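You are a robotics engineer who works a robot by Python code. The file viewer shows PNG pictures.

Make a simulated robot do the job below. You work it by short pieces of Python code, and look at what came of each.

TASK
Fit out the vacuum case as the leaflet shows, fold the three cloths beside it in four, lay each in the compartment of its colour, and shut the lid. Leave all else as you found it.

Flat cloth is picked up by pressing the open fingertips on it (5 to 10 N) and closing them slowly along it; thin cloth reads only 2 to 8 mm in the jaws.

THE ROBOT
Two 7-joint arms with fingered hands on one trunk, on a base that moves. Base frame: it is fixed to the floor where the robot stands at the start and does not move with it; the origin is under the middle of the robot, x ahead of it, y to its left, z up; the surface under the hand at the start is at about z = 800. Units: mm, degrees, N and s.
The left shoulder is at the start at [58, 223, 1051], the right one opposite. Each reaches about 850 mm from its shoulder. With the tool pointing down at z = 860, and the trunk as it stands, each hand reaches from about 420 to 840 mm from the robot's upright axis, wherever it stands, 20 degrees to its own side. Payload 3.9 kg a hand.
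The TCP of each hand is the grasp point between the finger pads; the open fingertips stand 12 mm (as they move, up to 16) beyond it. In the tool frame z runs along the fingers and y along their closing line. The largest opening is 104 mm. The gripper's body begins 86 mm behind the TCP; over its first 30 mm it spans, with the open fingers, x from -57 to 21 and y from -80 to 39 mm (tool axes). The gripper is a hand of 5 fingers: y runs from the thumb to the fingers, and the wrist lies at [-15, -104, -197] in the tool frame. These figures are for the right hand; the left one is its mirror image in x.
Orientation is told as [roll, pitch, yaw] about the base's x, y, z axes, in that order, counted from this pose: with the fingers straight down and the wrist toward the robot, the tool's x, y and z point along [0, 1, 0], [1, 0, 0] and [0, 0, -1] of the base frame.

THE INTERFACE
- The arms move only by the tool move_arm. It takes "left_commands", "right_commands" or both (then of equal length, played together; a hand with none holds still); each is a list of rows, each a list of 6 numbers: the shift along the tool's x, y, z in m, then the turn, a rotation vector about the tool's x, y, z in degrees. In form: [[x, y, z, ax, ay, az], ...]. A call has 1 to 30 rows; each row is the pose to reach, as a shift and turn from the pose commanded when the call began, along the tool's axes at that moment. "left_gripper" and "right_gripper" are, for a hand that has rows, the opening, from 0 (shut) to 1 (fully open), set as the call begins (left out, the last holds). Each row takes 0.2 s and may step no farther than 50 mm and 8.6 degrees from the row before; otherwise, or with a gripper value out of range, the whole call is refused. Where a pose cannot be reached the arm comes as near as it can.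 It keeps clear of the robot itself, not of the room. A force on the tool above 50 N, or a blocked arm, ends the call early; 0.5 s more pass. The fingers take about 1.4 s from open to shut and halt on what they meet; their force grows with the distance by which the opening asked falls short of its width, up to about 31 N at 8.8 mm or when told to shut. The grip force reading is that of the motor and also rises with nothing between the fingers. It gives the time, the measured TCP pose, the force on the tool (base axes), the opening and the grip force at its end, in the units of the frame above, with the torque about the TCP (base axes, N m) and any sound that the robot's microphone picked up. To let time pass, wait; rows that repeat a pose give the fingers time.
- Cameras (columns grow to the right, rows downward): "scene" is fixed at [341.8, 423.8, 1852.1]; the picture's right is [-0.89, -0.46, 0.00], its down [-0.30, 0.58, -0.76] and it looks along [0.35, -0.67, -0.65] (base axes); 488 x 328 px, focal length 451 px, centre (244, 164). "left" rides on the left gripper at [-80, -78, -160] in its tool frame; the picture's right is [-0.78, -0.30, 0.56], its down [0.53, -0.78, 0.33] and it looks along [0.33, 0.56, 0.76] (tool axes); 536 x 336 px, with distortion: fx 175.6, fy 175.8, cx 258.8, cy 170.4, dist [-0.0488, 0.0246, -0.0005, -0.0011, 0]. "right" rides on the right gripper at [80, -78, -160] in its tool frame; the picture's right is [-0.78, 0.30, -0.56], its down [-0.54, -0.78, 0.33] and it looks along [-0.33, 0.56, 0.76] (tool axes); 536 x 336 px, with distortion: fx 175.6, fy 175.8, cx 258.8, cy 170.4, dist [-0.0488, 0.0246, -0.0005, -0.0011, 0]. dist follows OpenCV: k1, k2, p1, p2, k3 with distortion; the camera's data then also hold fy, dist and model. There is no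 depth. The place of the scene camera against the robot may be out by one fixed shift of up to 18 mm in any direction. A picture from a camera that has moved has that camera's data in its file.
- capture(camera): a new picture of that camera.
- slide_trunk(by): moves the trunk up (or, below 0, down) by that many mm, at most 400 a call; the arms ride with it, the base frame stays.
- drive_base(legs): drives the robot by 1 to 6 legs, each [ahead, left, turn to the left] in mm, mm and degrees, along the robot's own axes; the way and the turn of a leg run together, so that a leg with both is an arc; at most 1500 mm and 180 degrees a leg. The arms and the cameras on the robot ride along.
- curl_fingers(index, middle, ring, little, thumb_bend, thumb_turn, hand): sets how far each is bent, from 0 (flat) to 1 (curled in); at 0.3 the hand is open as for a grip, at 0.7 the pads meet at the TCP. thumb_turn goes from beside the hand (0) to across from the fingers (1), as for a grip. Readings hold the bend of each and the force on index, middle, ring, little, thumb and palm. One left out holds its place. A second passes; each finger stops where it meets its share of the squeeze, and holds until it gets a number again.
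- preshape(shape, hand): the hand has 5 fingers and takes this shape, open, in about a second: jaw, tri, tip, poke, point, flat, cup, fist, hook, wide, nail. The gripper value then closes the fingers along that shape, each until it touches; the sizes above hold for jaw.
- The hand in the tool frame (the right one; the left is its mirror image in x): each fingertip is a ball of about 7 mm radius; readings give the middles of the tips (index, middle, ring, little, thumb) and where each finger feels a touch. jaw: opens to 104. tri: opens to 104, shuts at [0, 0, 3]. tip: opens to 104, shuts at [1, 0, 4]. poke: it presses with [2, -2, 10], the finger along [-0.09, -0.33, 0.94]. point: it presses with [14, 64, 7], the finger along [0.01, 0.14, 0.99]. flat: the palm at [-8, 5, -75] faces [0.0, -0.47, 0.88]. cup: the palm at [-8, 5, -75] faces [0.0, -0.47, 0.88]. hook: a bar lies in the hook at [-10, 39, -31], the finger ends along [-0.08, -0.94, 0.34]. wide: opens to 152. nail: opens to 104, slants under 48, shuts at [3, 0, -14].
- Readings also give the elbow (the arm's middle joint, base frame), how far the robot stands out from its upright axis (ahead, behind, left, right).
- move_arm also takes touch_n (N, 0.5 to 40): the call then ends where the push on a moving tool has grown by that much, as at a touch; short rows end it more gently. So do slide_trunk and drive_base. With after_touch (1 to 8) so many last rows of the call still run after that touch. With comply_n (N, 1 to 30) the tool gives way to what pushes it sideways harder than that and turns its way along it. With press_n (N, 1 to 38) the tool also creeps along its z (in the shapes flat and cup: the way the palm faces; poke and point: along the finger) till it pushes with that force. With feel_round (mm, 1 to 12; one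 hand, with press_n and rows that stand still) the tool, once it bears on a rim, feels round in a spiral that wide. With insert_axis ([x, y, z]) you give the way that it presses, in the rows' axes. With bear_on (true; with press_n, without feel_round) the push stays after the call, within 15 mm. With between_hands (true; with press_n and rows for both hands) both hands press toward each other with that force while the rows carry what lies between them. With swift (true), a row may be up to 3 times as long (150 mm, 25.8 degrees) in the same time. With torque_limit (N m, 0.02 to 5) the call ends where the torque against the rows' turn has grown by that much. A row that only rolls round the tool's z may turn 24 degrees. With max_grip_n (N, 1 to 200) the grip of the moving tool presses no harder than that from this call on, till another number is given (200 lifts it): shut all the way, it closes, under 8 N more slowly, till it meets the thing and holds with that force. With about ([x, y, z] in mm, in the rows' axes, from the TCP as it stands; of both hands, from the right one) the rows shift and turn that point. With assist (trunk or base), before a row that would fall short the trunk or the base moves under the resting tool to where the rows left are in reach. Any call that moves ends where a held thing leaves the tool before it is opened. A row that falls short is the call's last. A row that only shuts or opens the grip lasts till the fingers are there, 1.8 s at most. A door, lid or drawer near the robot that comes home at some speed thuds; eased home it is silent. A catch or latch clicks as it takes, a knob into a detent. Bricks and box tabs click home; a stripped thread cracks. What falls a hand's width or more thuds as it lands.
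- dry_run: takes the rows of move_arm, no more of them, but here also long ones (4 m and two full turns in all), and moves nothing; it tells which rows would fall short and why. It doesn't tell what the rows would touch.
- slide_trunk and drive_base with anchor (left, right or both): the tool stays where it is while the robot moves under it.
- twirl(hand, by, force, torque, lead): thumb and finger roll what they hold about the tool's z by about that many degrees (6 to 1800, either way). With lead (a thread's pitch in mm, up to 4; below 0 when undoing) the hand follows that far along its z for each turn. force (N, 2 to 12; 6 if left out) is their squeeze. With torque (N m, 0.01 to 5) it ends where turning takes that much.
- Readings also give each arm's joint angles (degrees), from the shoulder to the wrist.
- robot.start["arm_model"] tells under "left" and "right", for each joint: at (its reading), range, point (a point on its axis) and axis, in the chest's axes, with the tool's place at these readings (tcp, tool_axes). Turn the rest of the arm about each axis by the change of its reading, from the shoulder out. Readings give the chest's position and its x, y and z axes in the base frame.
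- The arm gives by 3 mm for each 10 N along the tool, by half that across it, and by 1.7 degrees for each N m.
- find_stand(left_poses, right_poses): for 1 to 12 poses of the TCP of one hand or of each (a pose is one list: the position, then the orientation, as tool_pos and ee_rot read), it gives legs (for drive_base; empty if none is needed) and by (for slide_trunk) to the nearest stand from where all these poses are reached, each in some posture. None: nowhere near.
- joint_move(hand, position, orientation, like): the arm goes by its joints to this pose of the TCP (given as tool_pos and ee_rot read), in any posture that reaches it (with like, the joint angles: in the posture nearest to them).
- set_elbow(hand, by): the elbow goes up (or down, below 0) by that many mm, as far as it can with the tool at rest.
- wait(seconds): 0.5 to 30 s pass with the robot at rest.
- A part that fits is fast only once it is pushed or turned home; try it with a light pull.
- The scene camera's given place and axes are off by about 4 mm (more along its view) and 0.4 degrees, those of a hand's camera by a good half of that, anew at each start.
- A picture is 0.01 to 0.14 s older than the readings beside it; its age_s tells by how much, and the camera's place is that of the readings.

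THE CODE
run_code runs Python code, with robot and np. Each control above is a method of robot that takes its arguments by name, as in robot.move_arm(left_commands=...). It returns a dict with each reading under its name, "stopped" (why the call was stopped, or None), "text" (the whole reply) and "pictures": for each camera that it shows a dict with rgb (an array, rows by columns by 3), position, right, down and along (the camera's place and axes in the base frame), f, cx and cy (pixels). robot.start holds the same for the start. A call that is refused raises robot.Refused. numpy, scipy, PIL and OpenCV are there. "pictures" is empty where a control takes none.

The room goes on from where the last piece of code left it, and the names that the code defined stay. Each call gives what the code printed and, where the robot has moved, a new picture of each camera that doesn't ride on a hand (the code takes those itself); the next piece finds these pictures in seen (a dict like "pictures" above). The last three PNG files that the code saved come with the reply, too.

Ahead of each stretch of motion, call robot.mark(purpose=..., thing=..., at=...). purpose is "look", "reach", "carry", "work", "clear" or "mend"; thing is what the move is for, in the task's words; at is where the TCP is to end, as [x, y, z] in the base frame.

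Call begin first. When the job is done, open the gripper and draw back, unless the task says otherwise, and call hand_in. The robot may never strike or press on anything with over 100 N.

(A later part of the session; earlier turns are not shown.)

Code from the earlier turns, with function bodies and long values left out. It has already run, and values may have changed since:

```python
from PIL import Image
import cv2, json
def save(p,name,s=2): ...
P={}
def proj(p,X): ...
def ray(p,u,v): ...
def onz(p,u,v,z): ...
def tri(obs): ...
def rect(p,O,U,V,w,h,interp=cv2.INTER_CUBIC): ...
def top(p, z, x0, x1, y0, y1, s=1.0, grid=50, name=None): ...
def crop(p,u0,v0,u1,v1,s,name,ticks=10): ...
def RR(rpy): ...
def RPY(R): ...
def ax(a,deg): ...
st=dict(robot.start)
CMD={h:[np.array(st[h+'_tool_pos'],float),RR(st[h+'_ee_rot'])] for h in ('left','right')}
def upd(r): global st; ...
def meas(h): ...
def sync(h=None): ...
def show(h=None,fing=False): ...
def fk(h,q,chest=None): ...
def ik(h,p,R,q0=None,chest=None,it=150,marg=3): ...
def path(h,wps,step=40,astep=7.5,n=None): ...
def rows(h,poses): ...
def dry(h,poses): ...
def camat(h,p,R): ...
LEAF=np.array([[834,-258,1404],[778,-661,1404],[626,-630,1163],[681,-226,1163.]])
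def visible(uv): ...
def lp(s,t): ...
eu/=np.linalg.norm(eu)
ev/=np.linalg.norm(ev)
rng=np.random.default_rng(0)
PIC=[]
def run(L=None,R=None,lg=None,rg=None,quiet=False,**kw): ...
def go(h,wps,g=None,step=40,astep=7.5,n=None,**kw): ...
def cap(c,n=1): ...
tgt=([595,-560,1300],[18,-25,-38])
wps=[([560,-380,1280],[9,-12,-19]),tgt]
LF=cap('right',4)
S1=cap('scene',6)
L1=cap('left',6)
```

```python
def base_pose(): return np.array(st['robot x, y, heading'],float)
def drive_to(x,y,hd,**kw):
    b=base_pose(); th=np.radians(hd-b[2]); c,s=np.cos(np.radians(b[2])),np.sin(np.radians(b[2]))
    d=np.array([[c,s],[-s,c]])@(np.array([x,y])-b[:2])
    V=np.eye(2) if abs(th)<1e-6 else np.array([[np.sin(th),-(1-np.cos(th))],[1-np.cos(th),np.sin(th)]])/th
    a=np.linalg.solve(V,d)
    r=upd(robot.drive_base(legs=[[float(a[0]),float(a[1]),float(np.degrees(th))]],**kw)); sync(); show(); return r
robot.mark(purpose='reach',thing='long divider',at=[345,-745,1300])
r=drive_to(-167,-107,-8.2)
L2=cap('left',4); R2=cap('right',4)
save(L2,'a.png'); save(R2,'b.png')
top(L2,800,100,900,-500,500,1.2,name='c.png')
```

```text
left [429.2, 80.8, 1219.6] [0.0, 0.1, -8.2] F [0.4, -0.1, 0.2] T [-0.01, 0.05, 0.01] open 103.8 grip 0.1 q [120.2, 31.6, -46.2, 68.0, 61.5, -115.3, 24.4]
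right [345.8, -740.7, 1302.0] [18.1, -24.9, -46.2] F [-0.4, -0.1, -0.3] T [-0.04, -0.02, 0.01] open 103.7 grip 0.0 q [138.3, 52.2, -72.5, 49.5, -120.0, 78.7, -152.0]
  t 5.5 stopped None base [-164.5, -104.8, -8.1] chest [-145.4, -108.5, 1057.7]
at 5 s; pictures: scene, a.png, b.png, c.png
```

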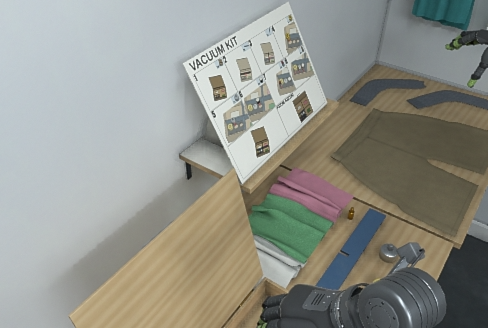

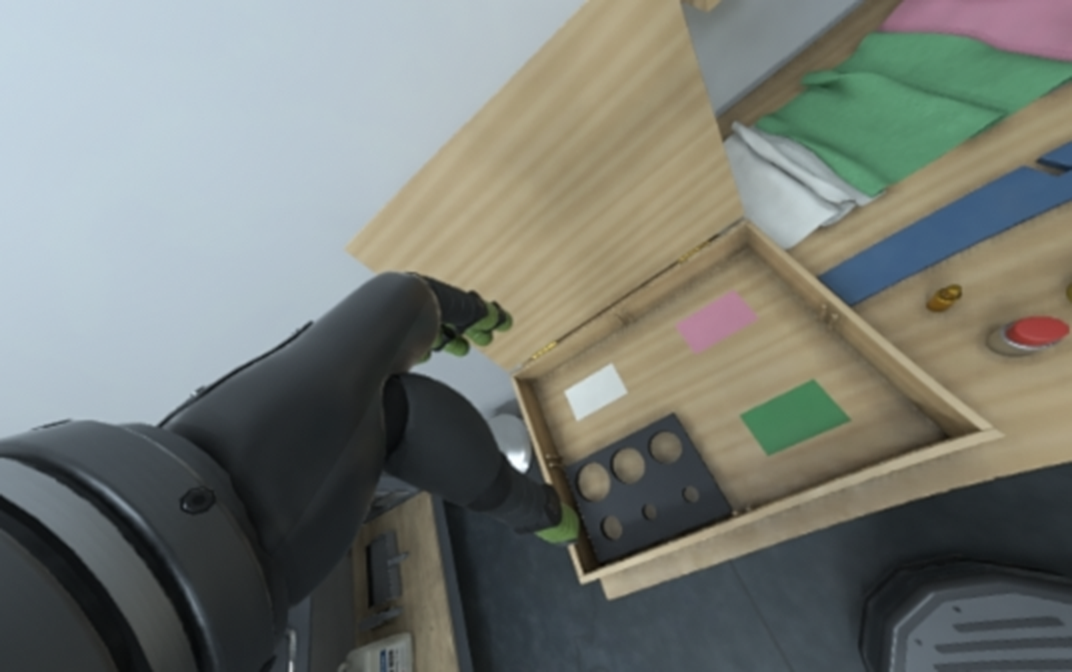

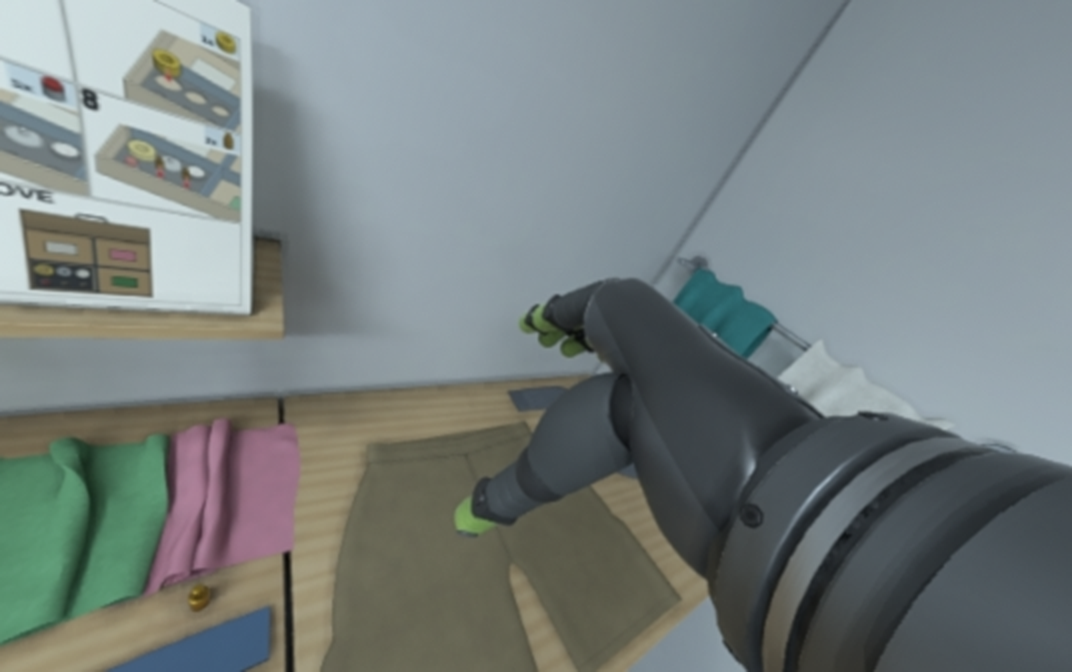

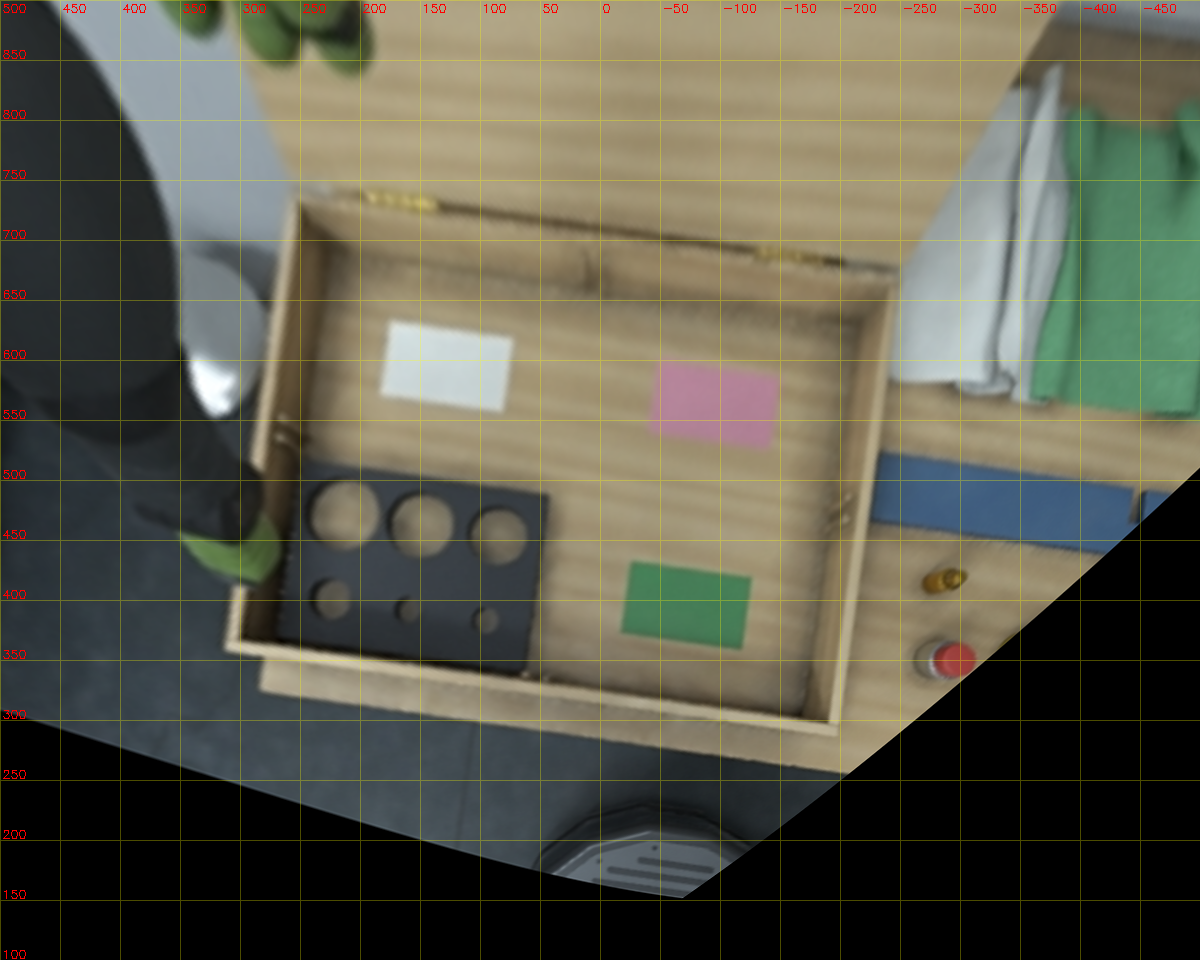

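```python
TH=-8.2
Rt=ax([0,0,1],TH)
def W(u,v,z): return Rt@np.array([u,v,z],float)
def U(p): return (Rt.T@np.asarray(p,float))
for n,p in dict(lidTL=[760.1,209.6,1210.3],backleft=[679.2,215.5,872.5],ledge=[657.9,-219.3,1161],shelf=[866.4,-254.6,1156.5],leafTR=LEAF[1]).items(): print(n,U(p).round())
def behind_lid(c,X):
    a=U(c); b=np.array([U(x) for x in X])
    # lid plane u=650+0.215*(z-875), v in [-130,320], z in [800,1210]
    f=lambda q: q[...,0]-(650+0.215*np.maximum(q[...,2]-875,0))
    t=f(a)/(f(a)-f(b)); q=a+(b-a)*t[:,None]
    return (t>0)&(t<1)&(q[:,1]>-132)&(q[:,1]<322)
G=np.array([W(u,v,805) for u in np.linspace(690,900,5) for v in np.linspace(-120,300,7)])
res=[]
for i in range(6000):
    p=W(rng.uniform(520,690),rng.uniform(-600,-350),rng.uniform(900,1050)); rpy=np.array([rng.uniform(-10,35),rng.uniform(-40,0),rng.uniform(-10,50)])
    R=RR(rpy); c=camat('right',p,R); uv=proj(c,G); v=visible(uv)&~behind_lid(c['position'],G)
    wr=U(p+R@[-15,-104,-197])
    if v.mean()>0.75: res.append((v.mean().round(2),U(p).round(),rpy.round(),wr.round(),p,R))
res.sort(key=lambda r:-r[0]+np.abs(r[2]).sum()/400)
n=0
for r in res[:150]:
    q,e=ik('right',r[4],r[5])
    if e<1: print(r[:4],q.round()); n+=1
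    if n>10: break
```

```text
lidTL [ 722.  316. 1210.]
backleft [642. 310. 872.]
ledge [ 682. -123. 1161.]
shelf [ 894. -128. 1156.]
leafTR [ 864. -543. 1404.]
at 5 s; pictures: none, as the robot has not moved
```

```python
res=[]
for i in range(9000):
    p=W(rng.uniform(560,780),rng.uniform(-600,-300),rng.uniform(880,1050)); rpy=np.array([rng.uniform(-10,45),rng.uniform(-50,0),rng.uniform(-30,60)])
    R=RR(rpy); c=camat('right',p,R); uv=proj(c,G); v=visible(uv)&~behind_lid(c['position'],G)
    wr=U(p+R@[-15,-104,-197])
    if v.mean()>0.5 and (wr[0]<600 or wr[2]<1020): res.append((v.mean().round(2),U(p).round(),rpy.round(),wr.round(),U(c['position']).round(),p,R))
res.sort(key=lambda r:-r[0]+np.abs(r[2]).sum()/600)
n=0; print(len(res))
for r in res[:400]:
    q,e=ik('right',r[5],r[6],it=60)
    if e<1: print(r[:5],q.round()); n+=1
    if n>10: break
```

```text
2688
at 5 s; pictures: none, as the robot has not moved
```

```python
sh=fk('right',st['right_joint angles'])[2][1]; print(U(sh))
n=0
for r in res:
    if np.linalg.norm(W(*r[3])-sh)>660: continue
    q,e=ik('right',r[5],r[6],it=60)
    if e<1: print(r[:5],q.round()); n+=1
    if n>14: break
```

```text
[ -91.26660325 -351.45911206 1051.40651876]
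(np.float64(0.63), array([ 636., -438.,  960.]), array([ 41.,  -1., -24.]), array([ 495., -544., 1096.]), array([ 545., -459., 1131.])) [  97.   32.  -65.   31.  -84.   53. -161.]
(np.float64(0.57), array([ 590., -584.,  896.]), array([  7., -33.,  14.]), array([ 426., -694., 1001.]), array([ 422., -589.,  995.])) [ 106.   42. -143.   26. -146.  -50.  -87.]
(np.float64(0.6), array([ 609., -509.,  920.]), array([ 43.,  -5., -25.]), array([ 456., -614., 1044.]), array([ 504., -530., 1084.])) [  90.   43.  -64.   40.  -75.   47. -168.]
(np.float64(0.57), array([ 624., -560.,  929.]), array([ -2., -34.,  19.]), array([ 453., -656., 1034.]), array([ 450., -553., 1016.])) [ 109.   37. -144.   25. -148.  -45.  -89.]
(np.float64(0.6), array([ 624., -541.,  890.]), array([ -2., -48.,  24.]), array([ 446., -663.,  946.]), array([ 436., -558.,  938.])) [  95.   35. -140.   17. -125.  -55. -108.]
(np.float64(0.57), array([ 613., -574.,  940.]), array([ -5., -33.,  23.]), array([ 444., -672., 1048.]), array([ 437., -570., 1024.])) [ 111.   39. -143.   26. -152.  -47.  -90.]
(np.float64(0.57), array([ 647., -519.,  941.]), array([ -5., -39.,  24.]), array([ 472., -627., 1028.]), array([ 464., -524., 1009.])) [ 106.   32. -144.   20. -139.  -46.  -96.]
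(np.float64(0.57), array([ 613., -565.,  984.]), array([  3., -46.,  21.]), array([ 439., -691., 1046.]), array([ 428., -586., 1042.])) [ 106.   38. -143.   16. -135.  -58.  -92.]
(np.float64(0.57), array([ 637., -542.,  969.]), array([ -2., -47.,  22.]), array([ 455., -657., 1027.]), array([ 449., -552., 1018.])) [ 107.   36. -144.   23. -129.  -50. -101.]
(np.float64(0.57), array([ 617., -528.,  929.]), array([ 11., -46.,  15.]), array([ 445., -658.,  985.]), array([ 434., -554.,  992.])) [ 105.   38. -143.   28. -127.  -52.  -99.]
(np.float64(0.57), array([ 655., -452., 1007.]), array([ 39.,  -7., -26.]), array([ 499., -545., 1138.]), array([ 550., -459., 1172.])) [ 103.   27.  -63.   21.  -87.   53. -165.]
(np.float64(0.57), array([ 618., -519.,  926.]), array([ -6., -34.,  34.]), array([ 467., -647., 1031.]), array([ 442., -548., 1007.])) [ 101.   30. -143.    7. -146.  -62.  -91.]
(np.float64(0.54), array([ 591., -592.,  968.]), array([ -3., -30.,  24.]), array([ 435., -696., 1088.]), array([ 422., -595., 1065.])) [ 110.   38. -143.   15. -159.  -60.  -81.]
(np.float64(0.57), array([ 578., -563.,  908.]), array([ 19., -42.,  14.]), array([ 422., -708.,  974.]), array([ 405., -606.,  988.])) [  99.   40. -142.   16. -132.  -65.  -87.]
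(np.float64(0.54), array([ 620., -525.,  917.]), array([  6., -43.,  11.]), array([ 435., -627.,  988.]), array([ 438., -522.,  986.])) [ 112.   42. -144.   45. -123.  -35. -111.]
at 5 s; pictures: none, as the robot has not moved
```

```python
tgt=(W(650,-440,965),[42,-2,-24])
wps=[(W(520,-540,1130),[30,-13,-35]),tgt]
print(dry('right',path('right',wps)))
robot.mark(purpose='look',thing='short divider and gauge behind the lid',at=list(tgt[0]))
go('right',wps)
R3=cap('right',4); save(R3,'a.png',3)
def topU(p,z,u0,u1,v0,v1,s=1.0,grid=50,name=None):
    w=int((v1-v0)*s); h=int((u1-u0)*s)
    im=rect(p,W(u1,v1,z),W(0,-1/s,0),W(-1/s,0,0),w,h).copy()
    if grid:
        ov=im.copy()
        xs=range(int(np.ceil(u0/grid)*grid),int(u1)+1,grid); ys=range(int(np.ceil(v0/grid)*grid),int(v1)+1,grid)
        for x in xs: r=int(round((u1-x)*s)); cv2.line(ov,(0,r),(w,r),(255,255,0),1)
        for y in ys: c=int(round((v1-y)*s)); cv2.line(ov,(c,0),(c,h),(255,255,0),1)
        im=cv2.addWeighted(ov,0.25,im,0.75,0)
        for x in xs: r=int(round((u1-x)*s)); cv2.putText(im,str(x),(2,r-2),0,0.4,(255,0,0),1)
        for y in ys: c=int(round((v1-y)*s)); cv2.putText(im,str(y),(c+2,12),0,0.4,(255,0,0),1)
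    if name: Image.fromarray(im).save(name)
    return im
topU(R3,800,350,1000,-650,350,1.3,name='b.png')
```

```text
every row is in reach
right fingertips at the last pose, as now bent (base frame): [[635.0, -547.0, 968.0], [631.0, -558.0, 956.0], [625.0, -572.0, 948.0], [614.0, -593.0, 952.0], [526.0, -504.0, 961.0]]
right [579.8, -527.4, 965.7] [41.9, -2.1, -23.9] F [-0.6, 0.3, 0.5] T [-0.01, 0.03, 0.0] open 103.7 grip 0.0 q [99.4, 27.2, -61.1, 20.4, -83.0, 54.6, -168.2]
  t 8.4 stopped None base [-164.5, -104.7, -8.1] chest [-143.7, -107.8, 1056.8]
  >> right joints allow a turn about the tool's z of: [20.0, 0.0]
at 8 s; pictures: scene, a.png, b.png
```

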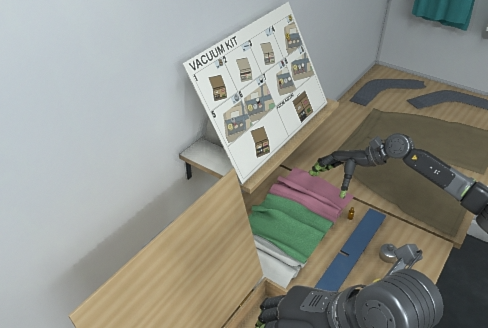

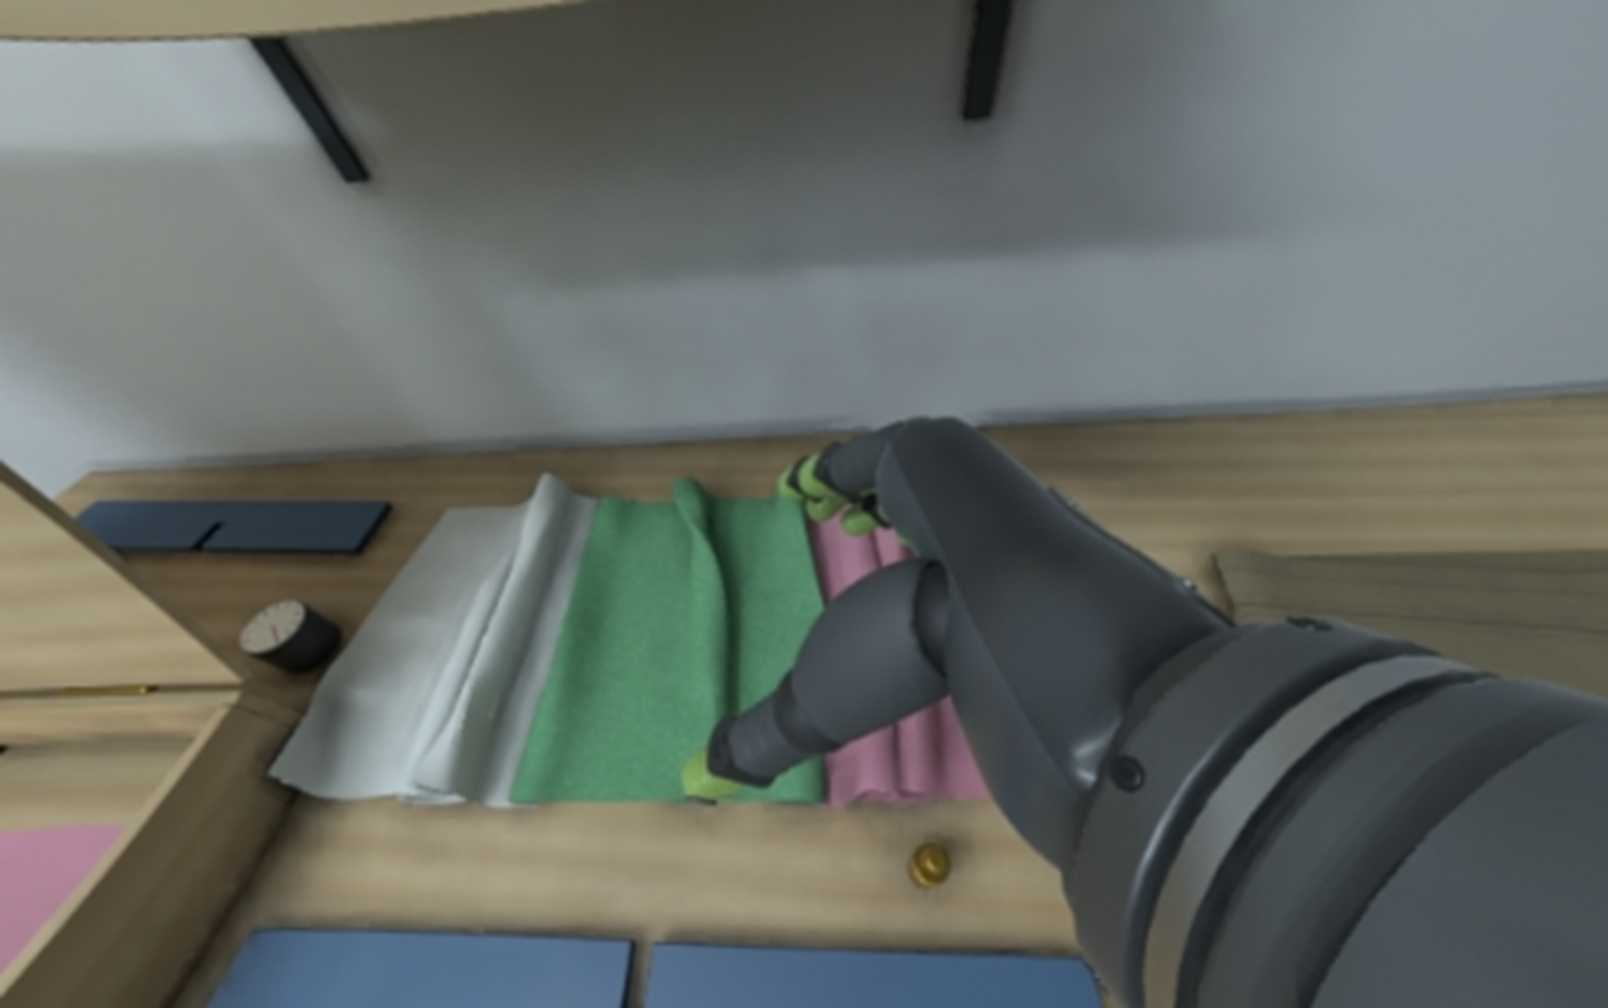

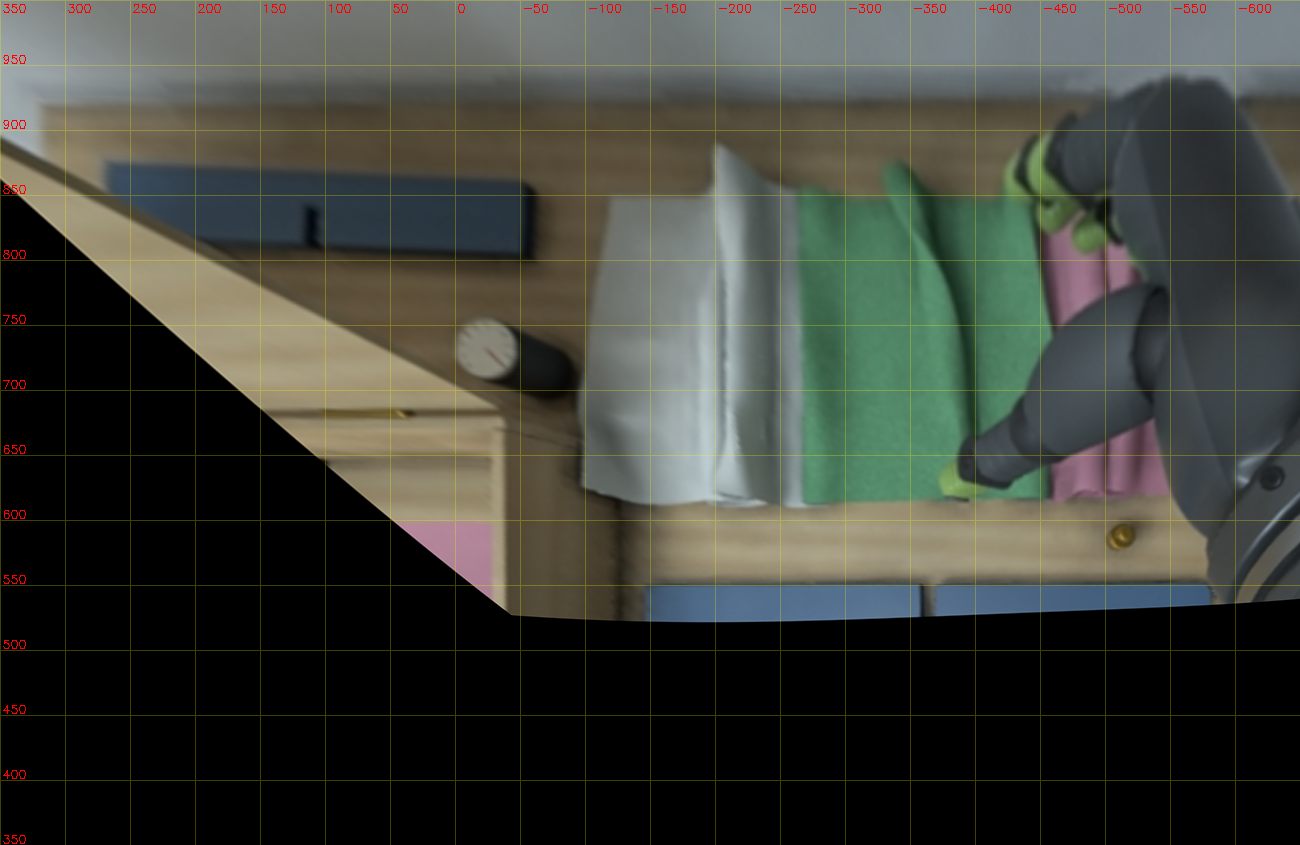

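```python
def RU(r=0,p=0,y=0): return Rt@RR([r,p,y])
def RPYU(R): return RPY(Rt.T@R)
robot.mark(purpose='reach',thing='long divider',at=list(W(522,-392,890)))
upd(robot.preshape(shape='tri',hand='right'))
wps=[(W(522,-392,890),RU())]
print(dry('right',path('right',wps)))
go('right',wps,g=0.70)
show('right',True)
R4=cap('right',4); save(R4,'a.png',3)
topU(R4,806,350,700,-620,-100,2.5,name='b.png')
```

```text
every row is in reach
right fingertips at the last pose, as now bent (base frame): [[518.0, -463.0, 886.0], [516.0, -481.0, 885.0], [449.0, -487.0, 941.0], [446.0, -499.0, 944.0], [401.0, -455.0, 887.0]]
right [458.6, -461.8, 888.7] [0.1, -0.2, -8.1] F [0.4, 0.0, -0.5] T [-0.01, 0.0, 0.02] open 72.8 grip 0.1 q [100.4, 44.9, -84.6, 80.4, -113.1, 66.0, -140.7]
  t 11.7 stopped None base [-164.5, -104.7, -8.1] chest [-143.3, -108.3, 1057.9]
  >> right joints allow a turn about the tool's z of: [100.0, -20.0]
right [458.6, -461.8, 888.7] [0.1, -0.2, -8.1] F [0.4, 0.0, -0.5] T [-0.01, 0.0, 0.02] open 72.8 grip 0.1 q [100.4, 44.9, -84.6, 80.4, -113.1, 66.0, -140.7]
   tips [[8.9, 43.5, 3.5], [-8.7, 43.2, 4.5], [-25.1, -8.3, -54.8], [-36.3, -7.4, -62.0], [0.0, -43.4, 2.4]] ff [0.1, 0.1, 0.0, 0.0, 0.1, 0.1] bend [0.42, 0.42, 0.95, 0.96, 0.42, 0.99]
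  t 11.7 stopped None base [-164.5, -104.7, -8.1] chest [-143.3, -108.3, 1057.9]
at 12 s; pictures: scene, a.png, b.png
```

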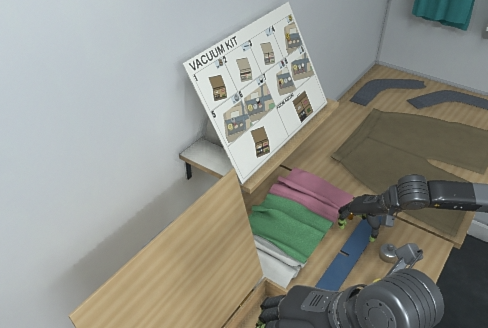

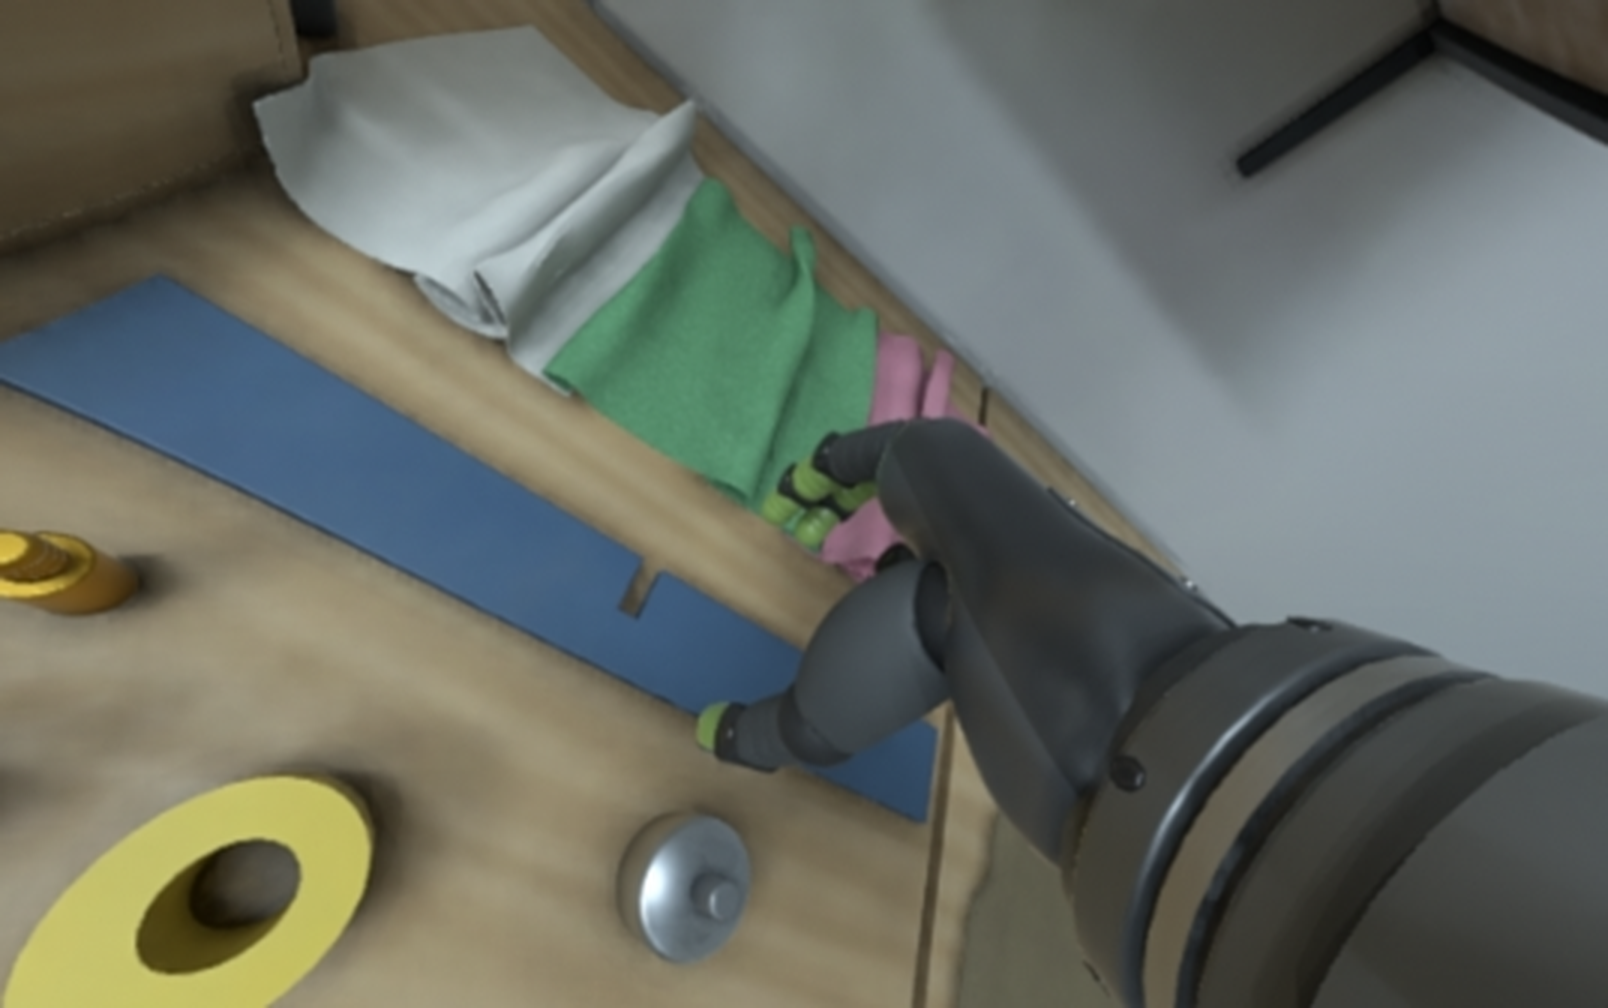

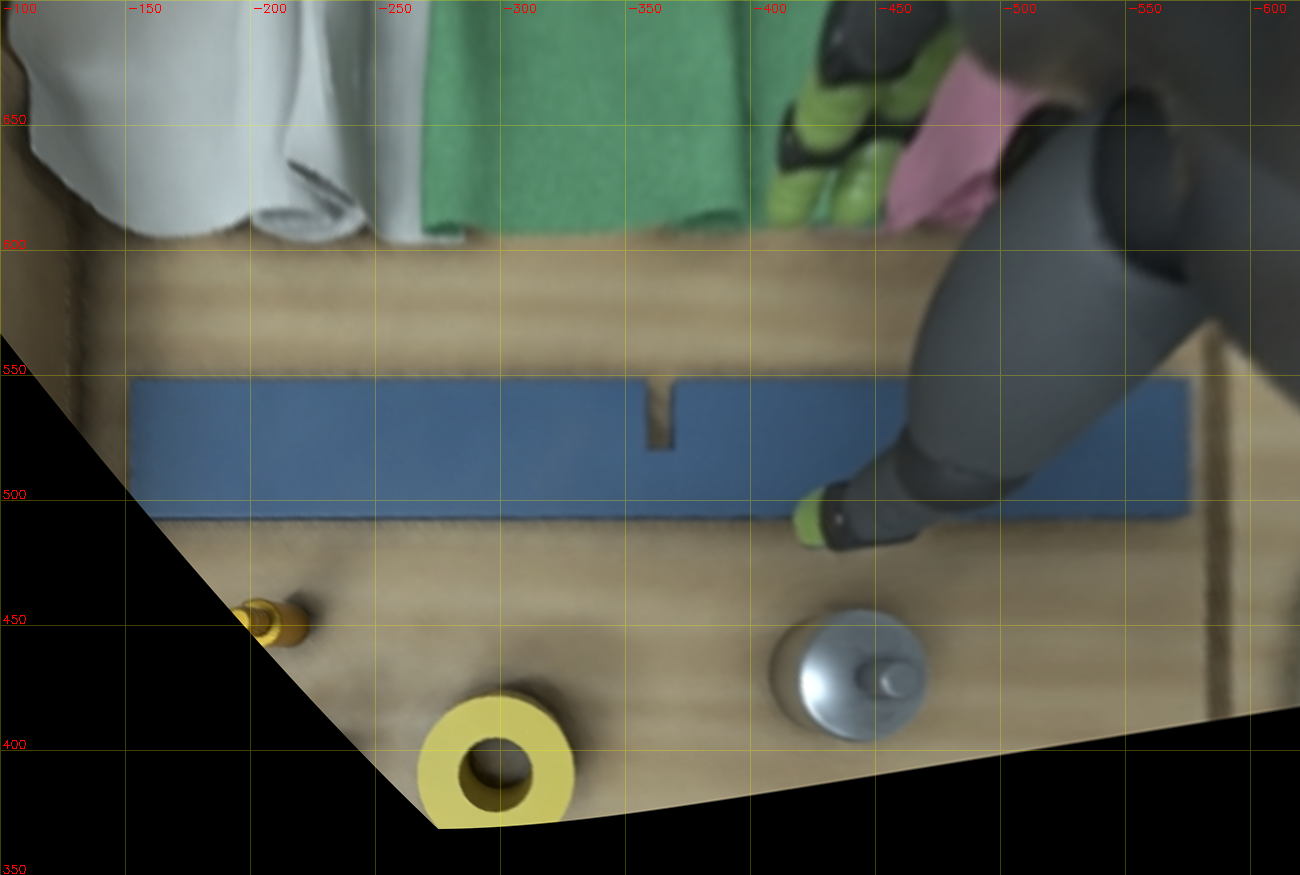

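```python
Rg=RU(0,-1,0)
robot.mark(purpose='reach',thing='long divider',at=list(W(521,-389,811)))
go('right',[(W(521.5,-389,826),Rg)],g=0.66,step=22)
r=go('right',[(W(521.5,-389,802),Rg)],step=3,touch_n=3)
show('right',True); print(U(meas('right')[0]))
R5=cap('right',3); crop(R5,150,110,330,290,6,'a.png')
topU(R5,806,440,620,-480,-230,5,name='b.png',grid=10)
```

```text
right [458.5, -459.9, 826.0] [-0.1, -0.8, -8.3] F [-0.4, 0.3, 0.2] T [-0.02, -0.03, 0.01] open 68.1 grip 0.0 q [94.2, 45.1, -86.5, 81.3, -118.7, 59.4, -136.6]
  t 13.0 stopped None base [-164.5, -104.7, -8.1] chest [-143.4, -108.2, 1057.9]
  >> right joints allow a turn about the tool's z of: [110.0, -20.0]
right [459.2, -460.0, 812.2] [0.0, -0.7, -8.3] F [0.5, 0.3, 0.3] T [0.05, 0.05, 0.0] open 68.2 grip 0.0 q [92.9, 44.7, -86.8, 80.7, -119.5, 58.2, -136.3]
  t 14.8 stopped stopped in row 7 (right hand): the force on the tool changed by as much as was asked; the commanded pose now lies on the row's line, as far along as the tool got base [-164.5, -104.7, -8.1] chest [-143.3, -108.1, 1057.9]
  >> right joints allow a turn about the tool's z of: [100.0, -20.0] | stopped in row 7 (right hand): the force on the tool changed by as much as was asked; the commanded pose now lies on the row's line, as far along as the tool got
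right [459.2, -460.0, 812.2] [0.0, -0.7, -8.3] F [0.5, 0.3, 0.3] T [0.05, 0.05, 0.0] open 68.2 grip 0.0 q [92.9, 44.7, -86.8, 80.7, -119.5, 58.2, -136.3]
   tips [[9.0, 41.0, 3.7], [-9.2, 41.3, 3.0], [-25.3, -7.4, -55.2], [-36.3, -7.4, -62.0], [-0.4, -41.9, 2.4]] ff [0.0, 0.0, 0.0, 0.0, 1.1, 0.0] bend [0.44, 0.44, 0.95, 0.96, 0.44, 0.99]
  t 14.8 stopped stopped in row 7 (right hand): the force on the tool changed by as much as was asked; the commanded pose now lies on the row's line, as far along as the tool got base [-164.5, -104.7, -8.1] chest [-143.3, -108.1, 1057.9]
[ 520.11455474 -389.80185986  812.2       ]
at 15 s; pictures: scene, a.png, b.png
```

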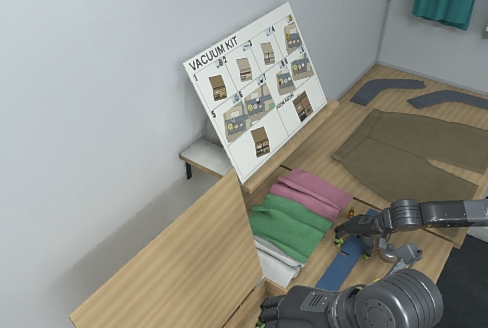

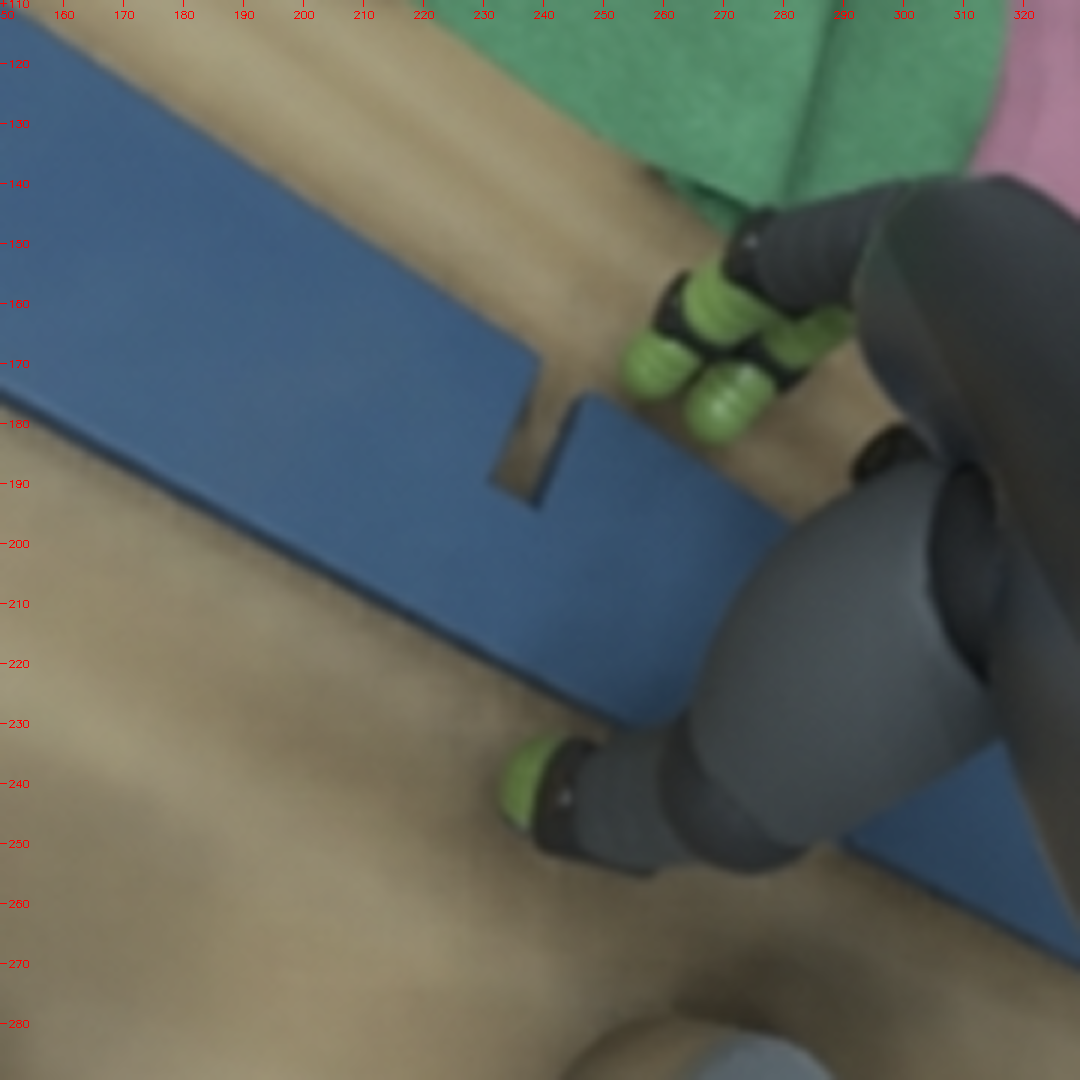

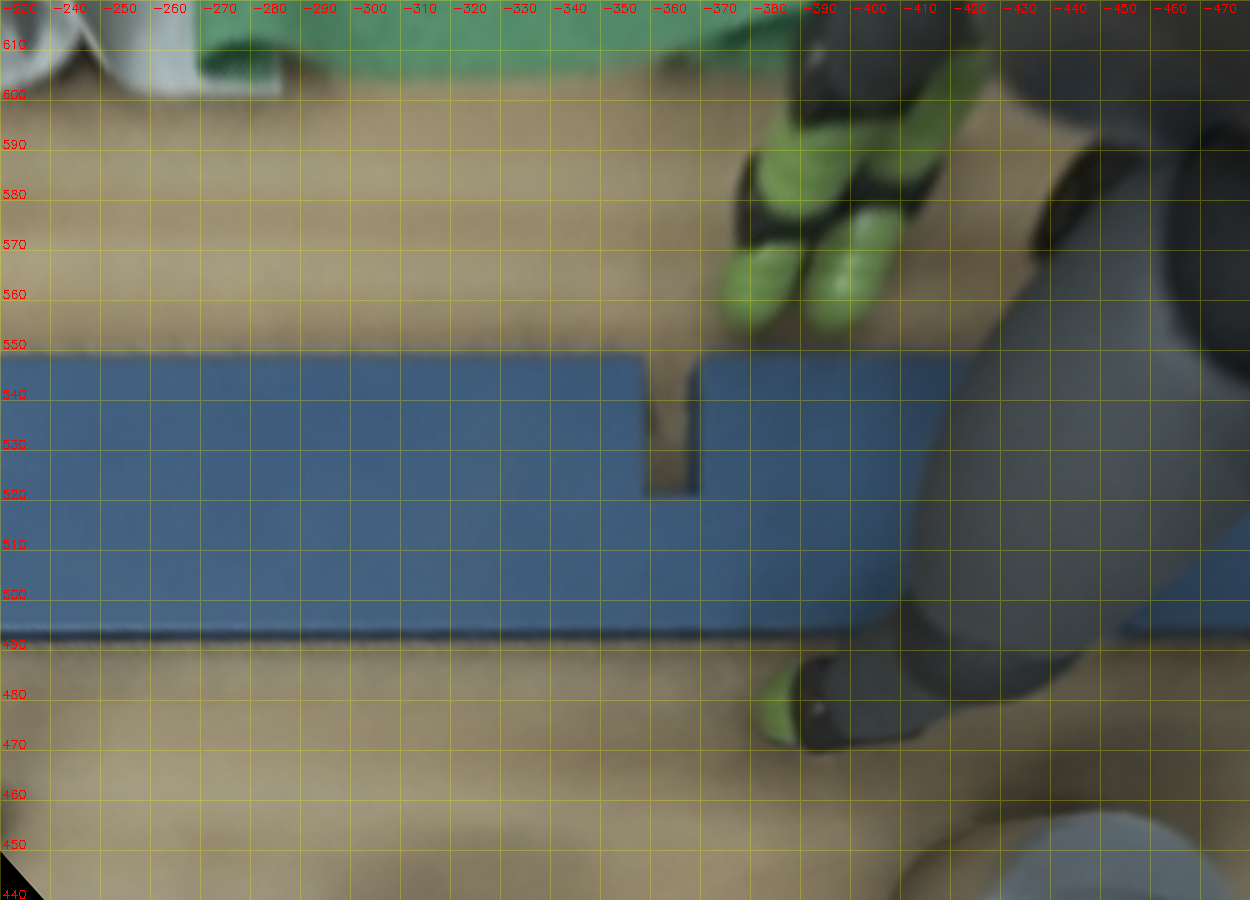

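```python
def hold(h,n=1,g=None,**kw):
    ps=[tuple(CMD[h])]*n
    return run(L=ps,lg=g,**kw) if h=='left' else run(R=ps,rg=g,**kw)
robot.mark(purpose='reach',thing='long divider',at=list(W(521,-389,810)))
CMDs=CMD['right']
hold('right',5,press_n=6); show('right',True)
hold('right',6,g=0.0,press_n=6,max_grip_n=22); show('right',True)
R6=cap('right',3); crop(R6,150,110,330,290,6,'a.png')
```

```text
right [459.2, -460.1, 812.0] [0.1, -0.6, -8.3] F [0.0, -0.1, 5.6] T [0.02, 0.2, -0.02] open 68.1 grip 0.1 q [92.8, 44.7, -86.8, 80.5, -119.4, 58.1, -136.4]
  t 16.1 stopped None base [-164.5, -104.7, -8.1] chest [-145.3, -108.1, 1057.9]
  >> right joints allow a turn about the tool's z of: [100.0, -20.0]
right [459.2, -460.1, 812.0] [0.1, -0.6, -8.3] F [0.0, -0.1, 5.6] T [0.02, 0.2, -0.02] open 68.1 grip 0.1 q [92.8, 44.7, -86.8, 80.5, -119.4, 58.1, -136.4]
   tips [[9.0, 41.0, 3.7], [-9.2, 41.3, 3.0], [-25.3, -7.4, -55.2], [-36.3, -7.4, -62.0], [-0.4, -41.9, 2.4]] ff [0.0, 0.6, 0.0, 0.0, 5.0, 0.1] bend [0.44, 0.44, 0.95, 0.96, 0.44, 0.99]
  t 16.1 stopped None base [-164.5, -104.7, -8.1] chest [-145.3, -108.1, 1057.9]
right [459.3, -458.8, 811.5] [0.1, -0.6, -8.3] F [-2.2, 0.7, 5.4] T [0.03, 0.23, -0.02] open 55.4 grip 0.2 q [92.8, 44.7, -86.8, 80.5, -119.4, 58.1, -136.4]
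  t 17.5 stopped None base [-164.5, -104.7, -8.1] chest [-145.4, -106.6, 1057.0]
  >> right joints allow a turn about the tool's z of: [100.0, -20.0]
right [459.3, -458.8, 811.5] [0.1, -0.6, -8.3] F [-2.2, 0.7, 5.4] T [0.03, 0.23, -0.02] open 55.4 grip 0.2 q [92.8, 44.7, -86.8, 80.5, -119.4, 58.1, -136.4]
   tips [[9.3, 34.4, 4.3], [-9.2, 31.1, 4.1], [-25.3, -7.4, -55.2], [-36.3, -7.4, -62.0], [0.0, -37.7, 3.1]] ff [0.0, 1.2, 0.0, 0.0, 5.8, 0.0] bend [0.48, 0.51, 0.95, 0.96, 0.48, 1.0]
  t 17.5 stopped None base [-164.5, -104.7, -8.1] chest [-145.4, -106.6, 1057.0]
at 18 s; pictures: scene, a.png
```

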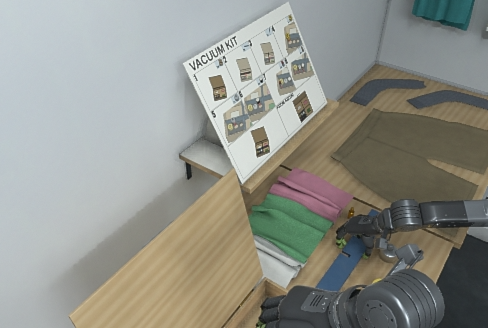

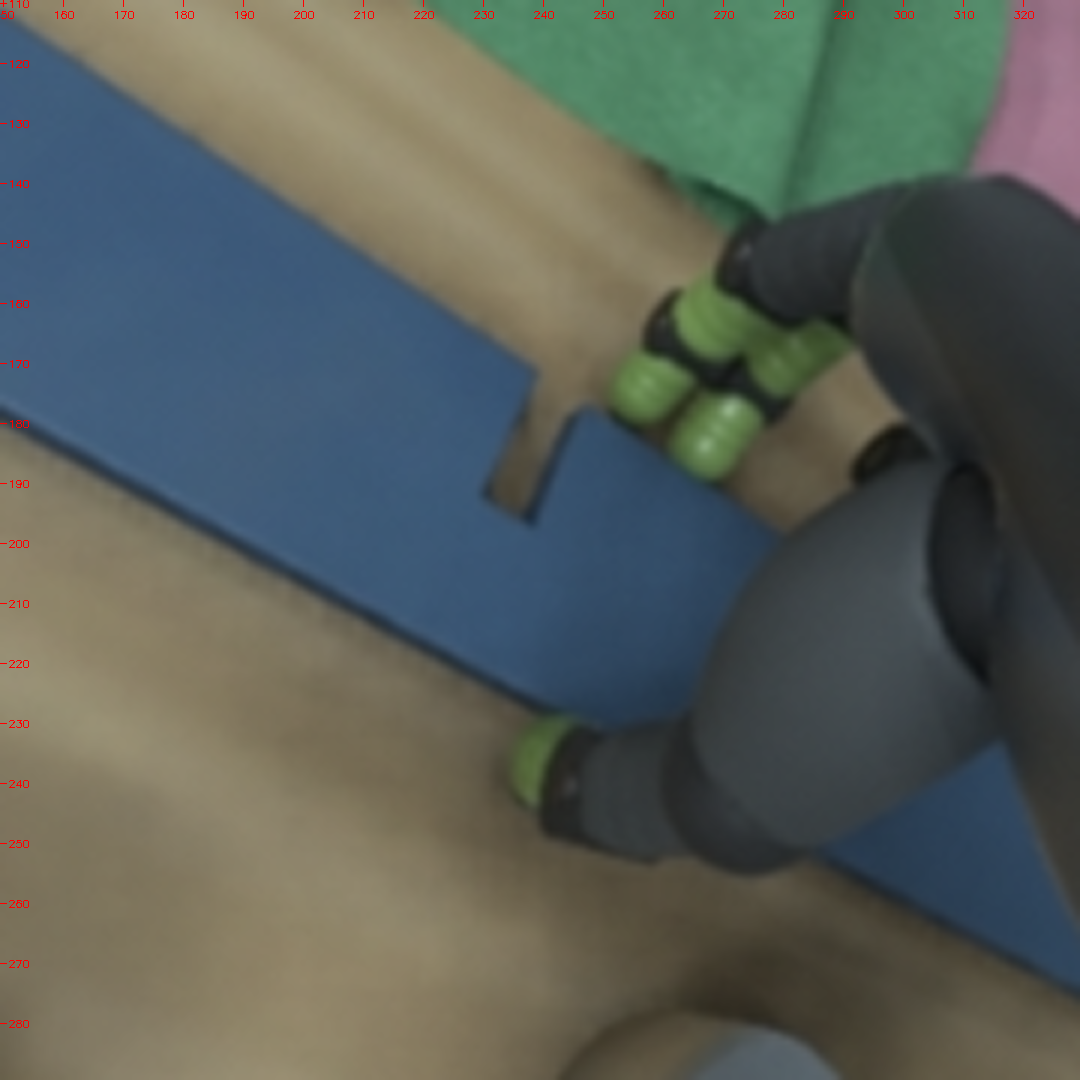

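```python
hold('right',6,g=0.0,press_n=4); show('right',True)
R6=cap('right',3); crop(R6,150,110,330,290,6,'a.png')
```

```text
right [459.4, -459.2, 811.8] [0.0, -1.0, -8.1] F [-1.2, 0.4, 3.4] T [0.06, 0.19, 0.01] open 45.8 grip 21.5 q [92.8, 44.9, -86.8, 80.9, -119.7, 58.0, -136.2]
  t 19.3 stopped None base [-164.5, -104.7, -8.1] chest [-144.9, -106.7, 1057.0]
  >> right joints allow a turn about the tool's z of: [110.0, -20.0]
right [459.4, -459.2, 811.8] [0.0, -1.0, -8.1] F [-1.2, 0.4, 3.4] T [0.06, 0.19, 0.01] open 45.8 grip 21.5 q [92.8, 44.9, -86.8, 80.9, -119.7, 58.0, -136.2]
   tips [[9.1, 29.5, 4.0], [-8.5, 30.3, 4.6], [-25.0, -5.0, -64.8], [-37.2, -6.0, -70.3], [0.4, -35.1, 2.6]] ff [9.1, 11.7, 0.1, 0.0, 26.1, 0.0] bend [0.52, 0.53, 1.0, 1.0, 0.55, 1.0]
  t 19.3 stopped None base [-164.5, -104.7, -8.1] chest [-144.9, -106.7, 1057.0]
at 19 s; pictures: scene, a.png
```

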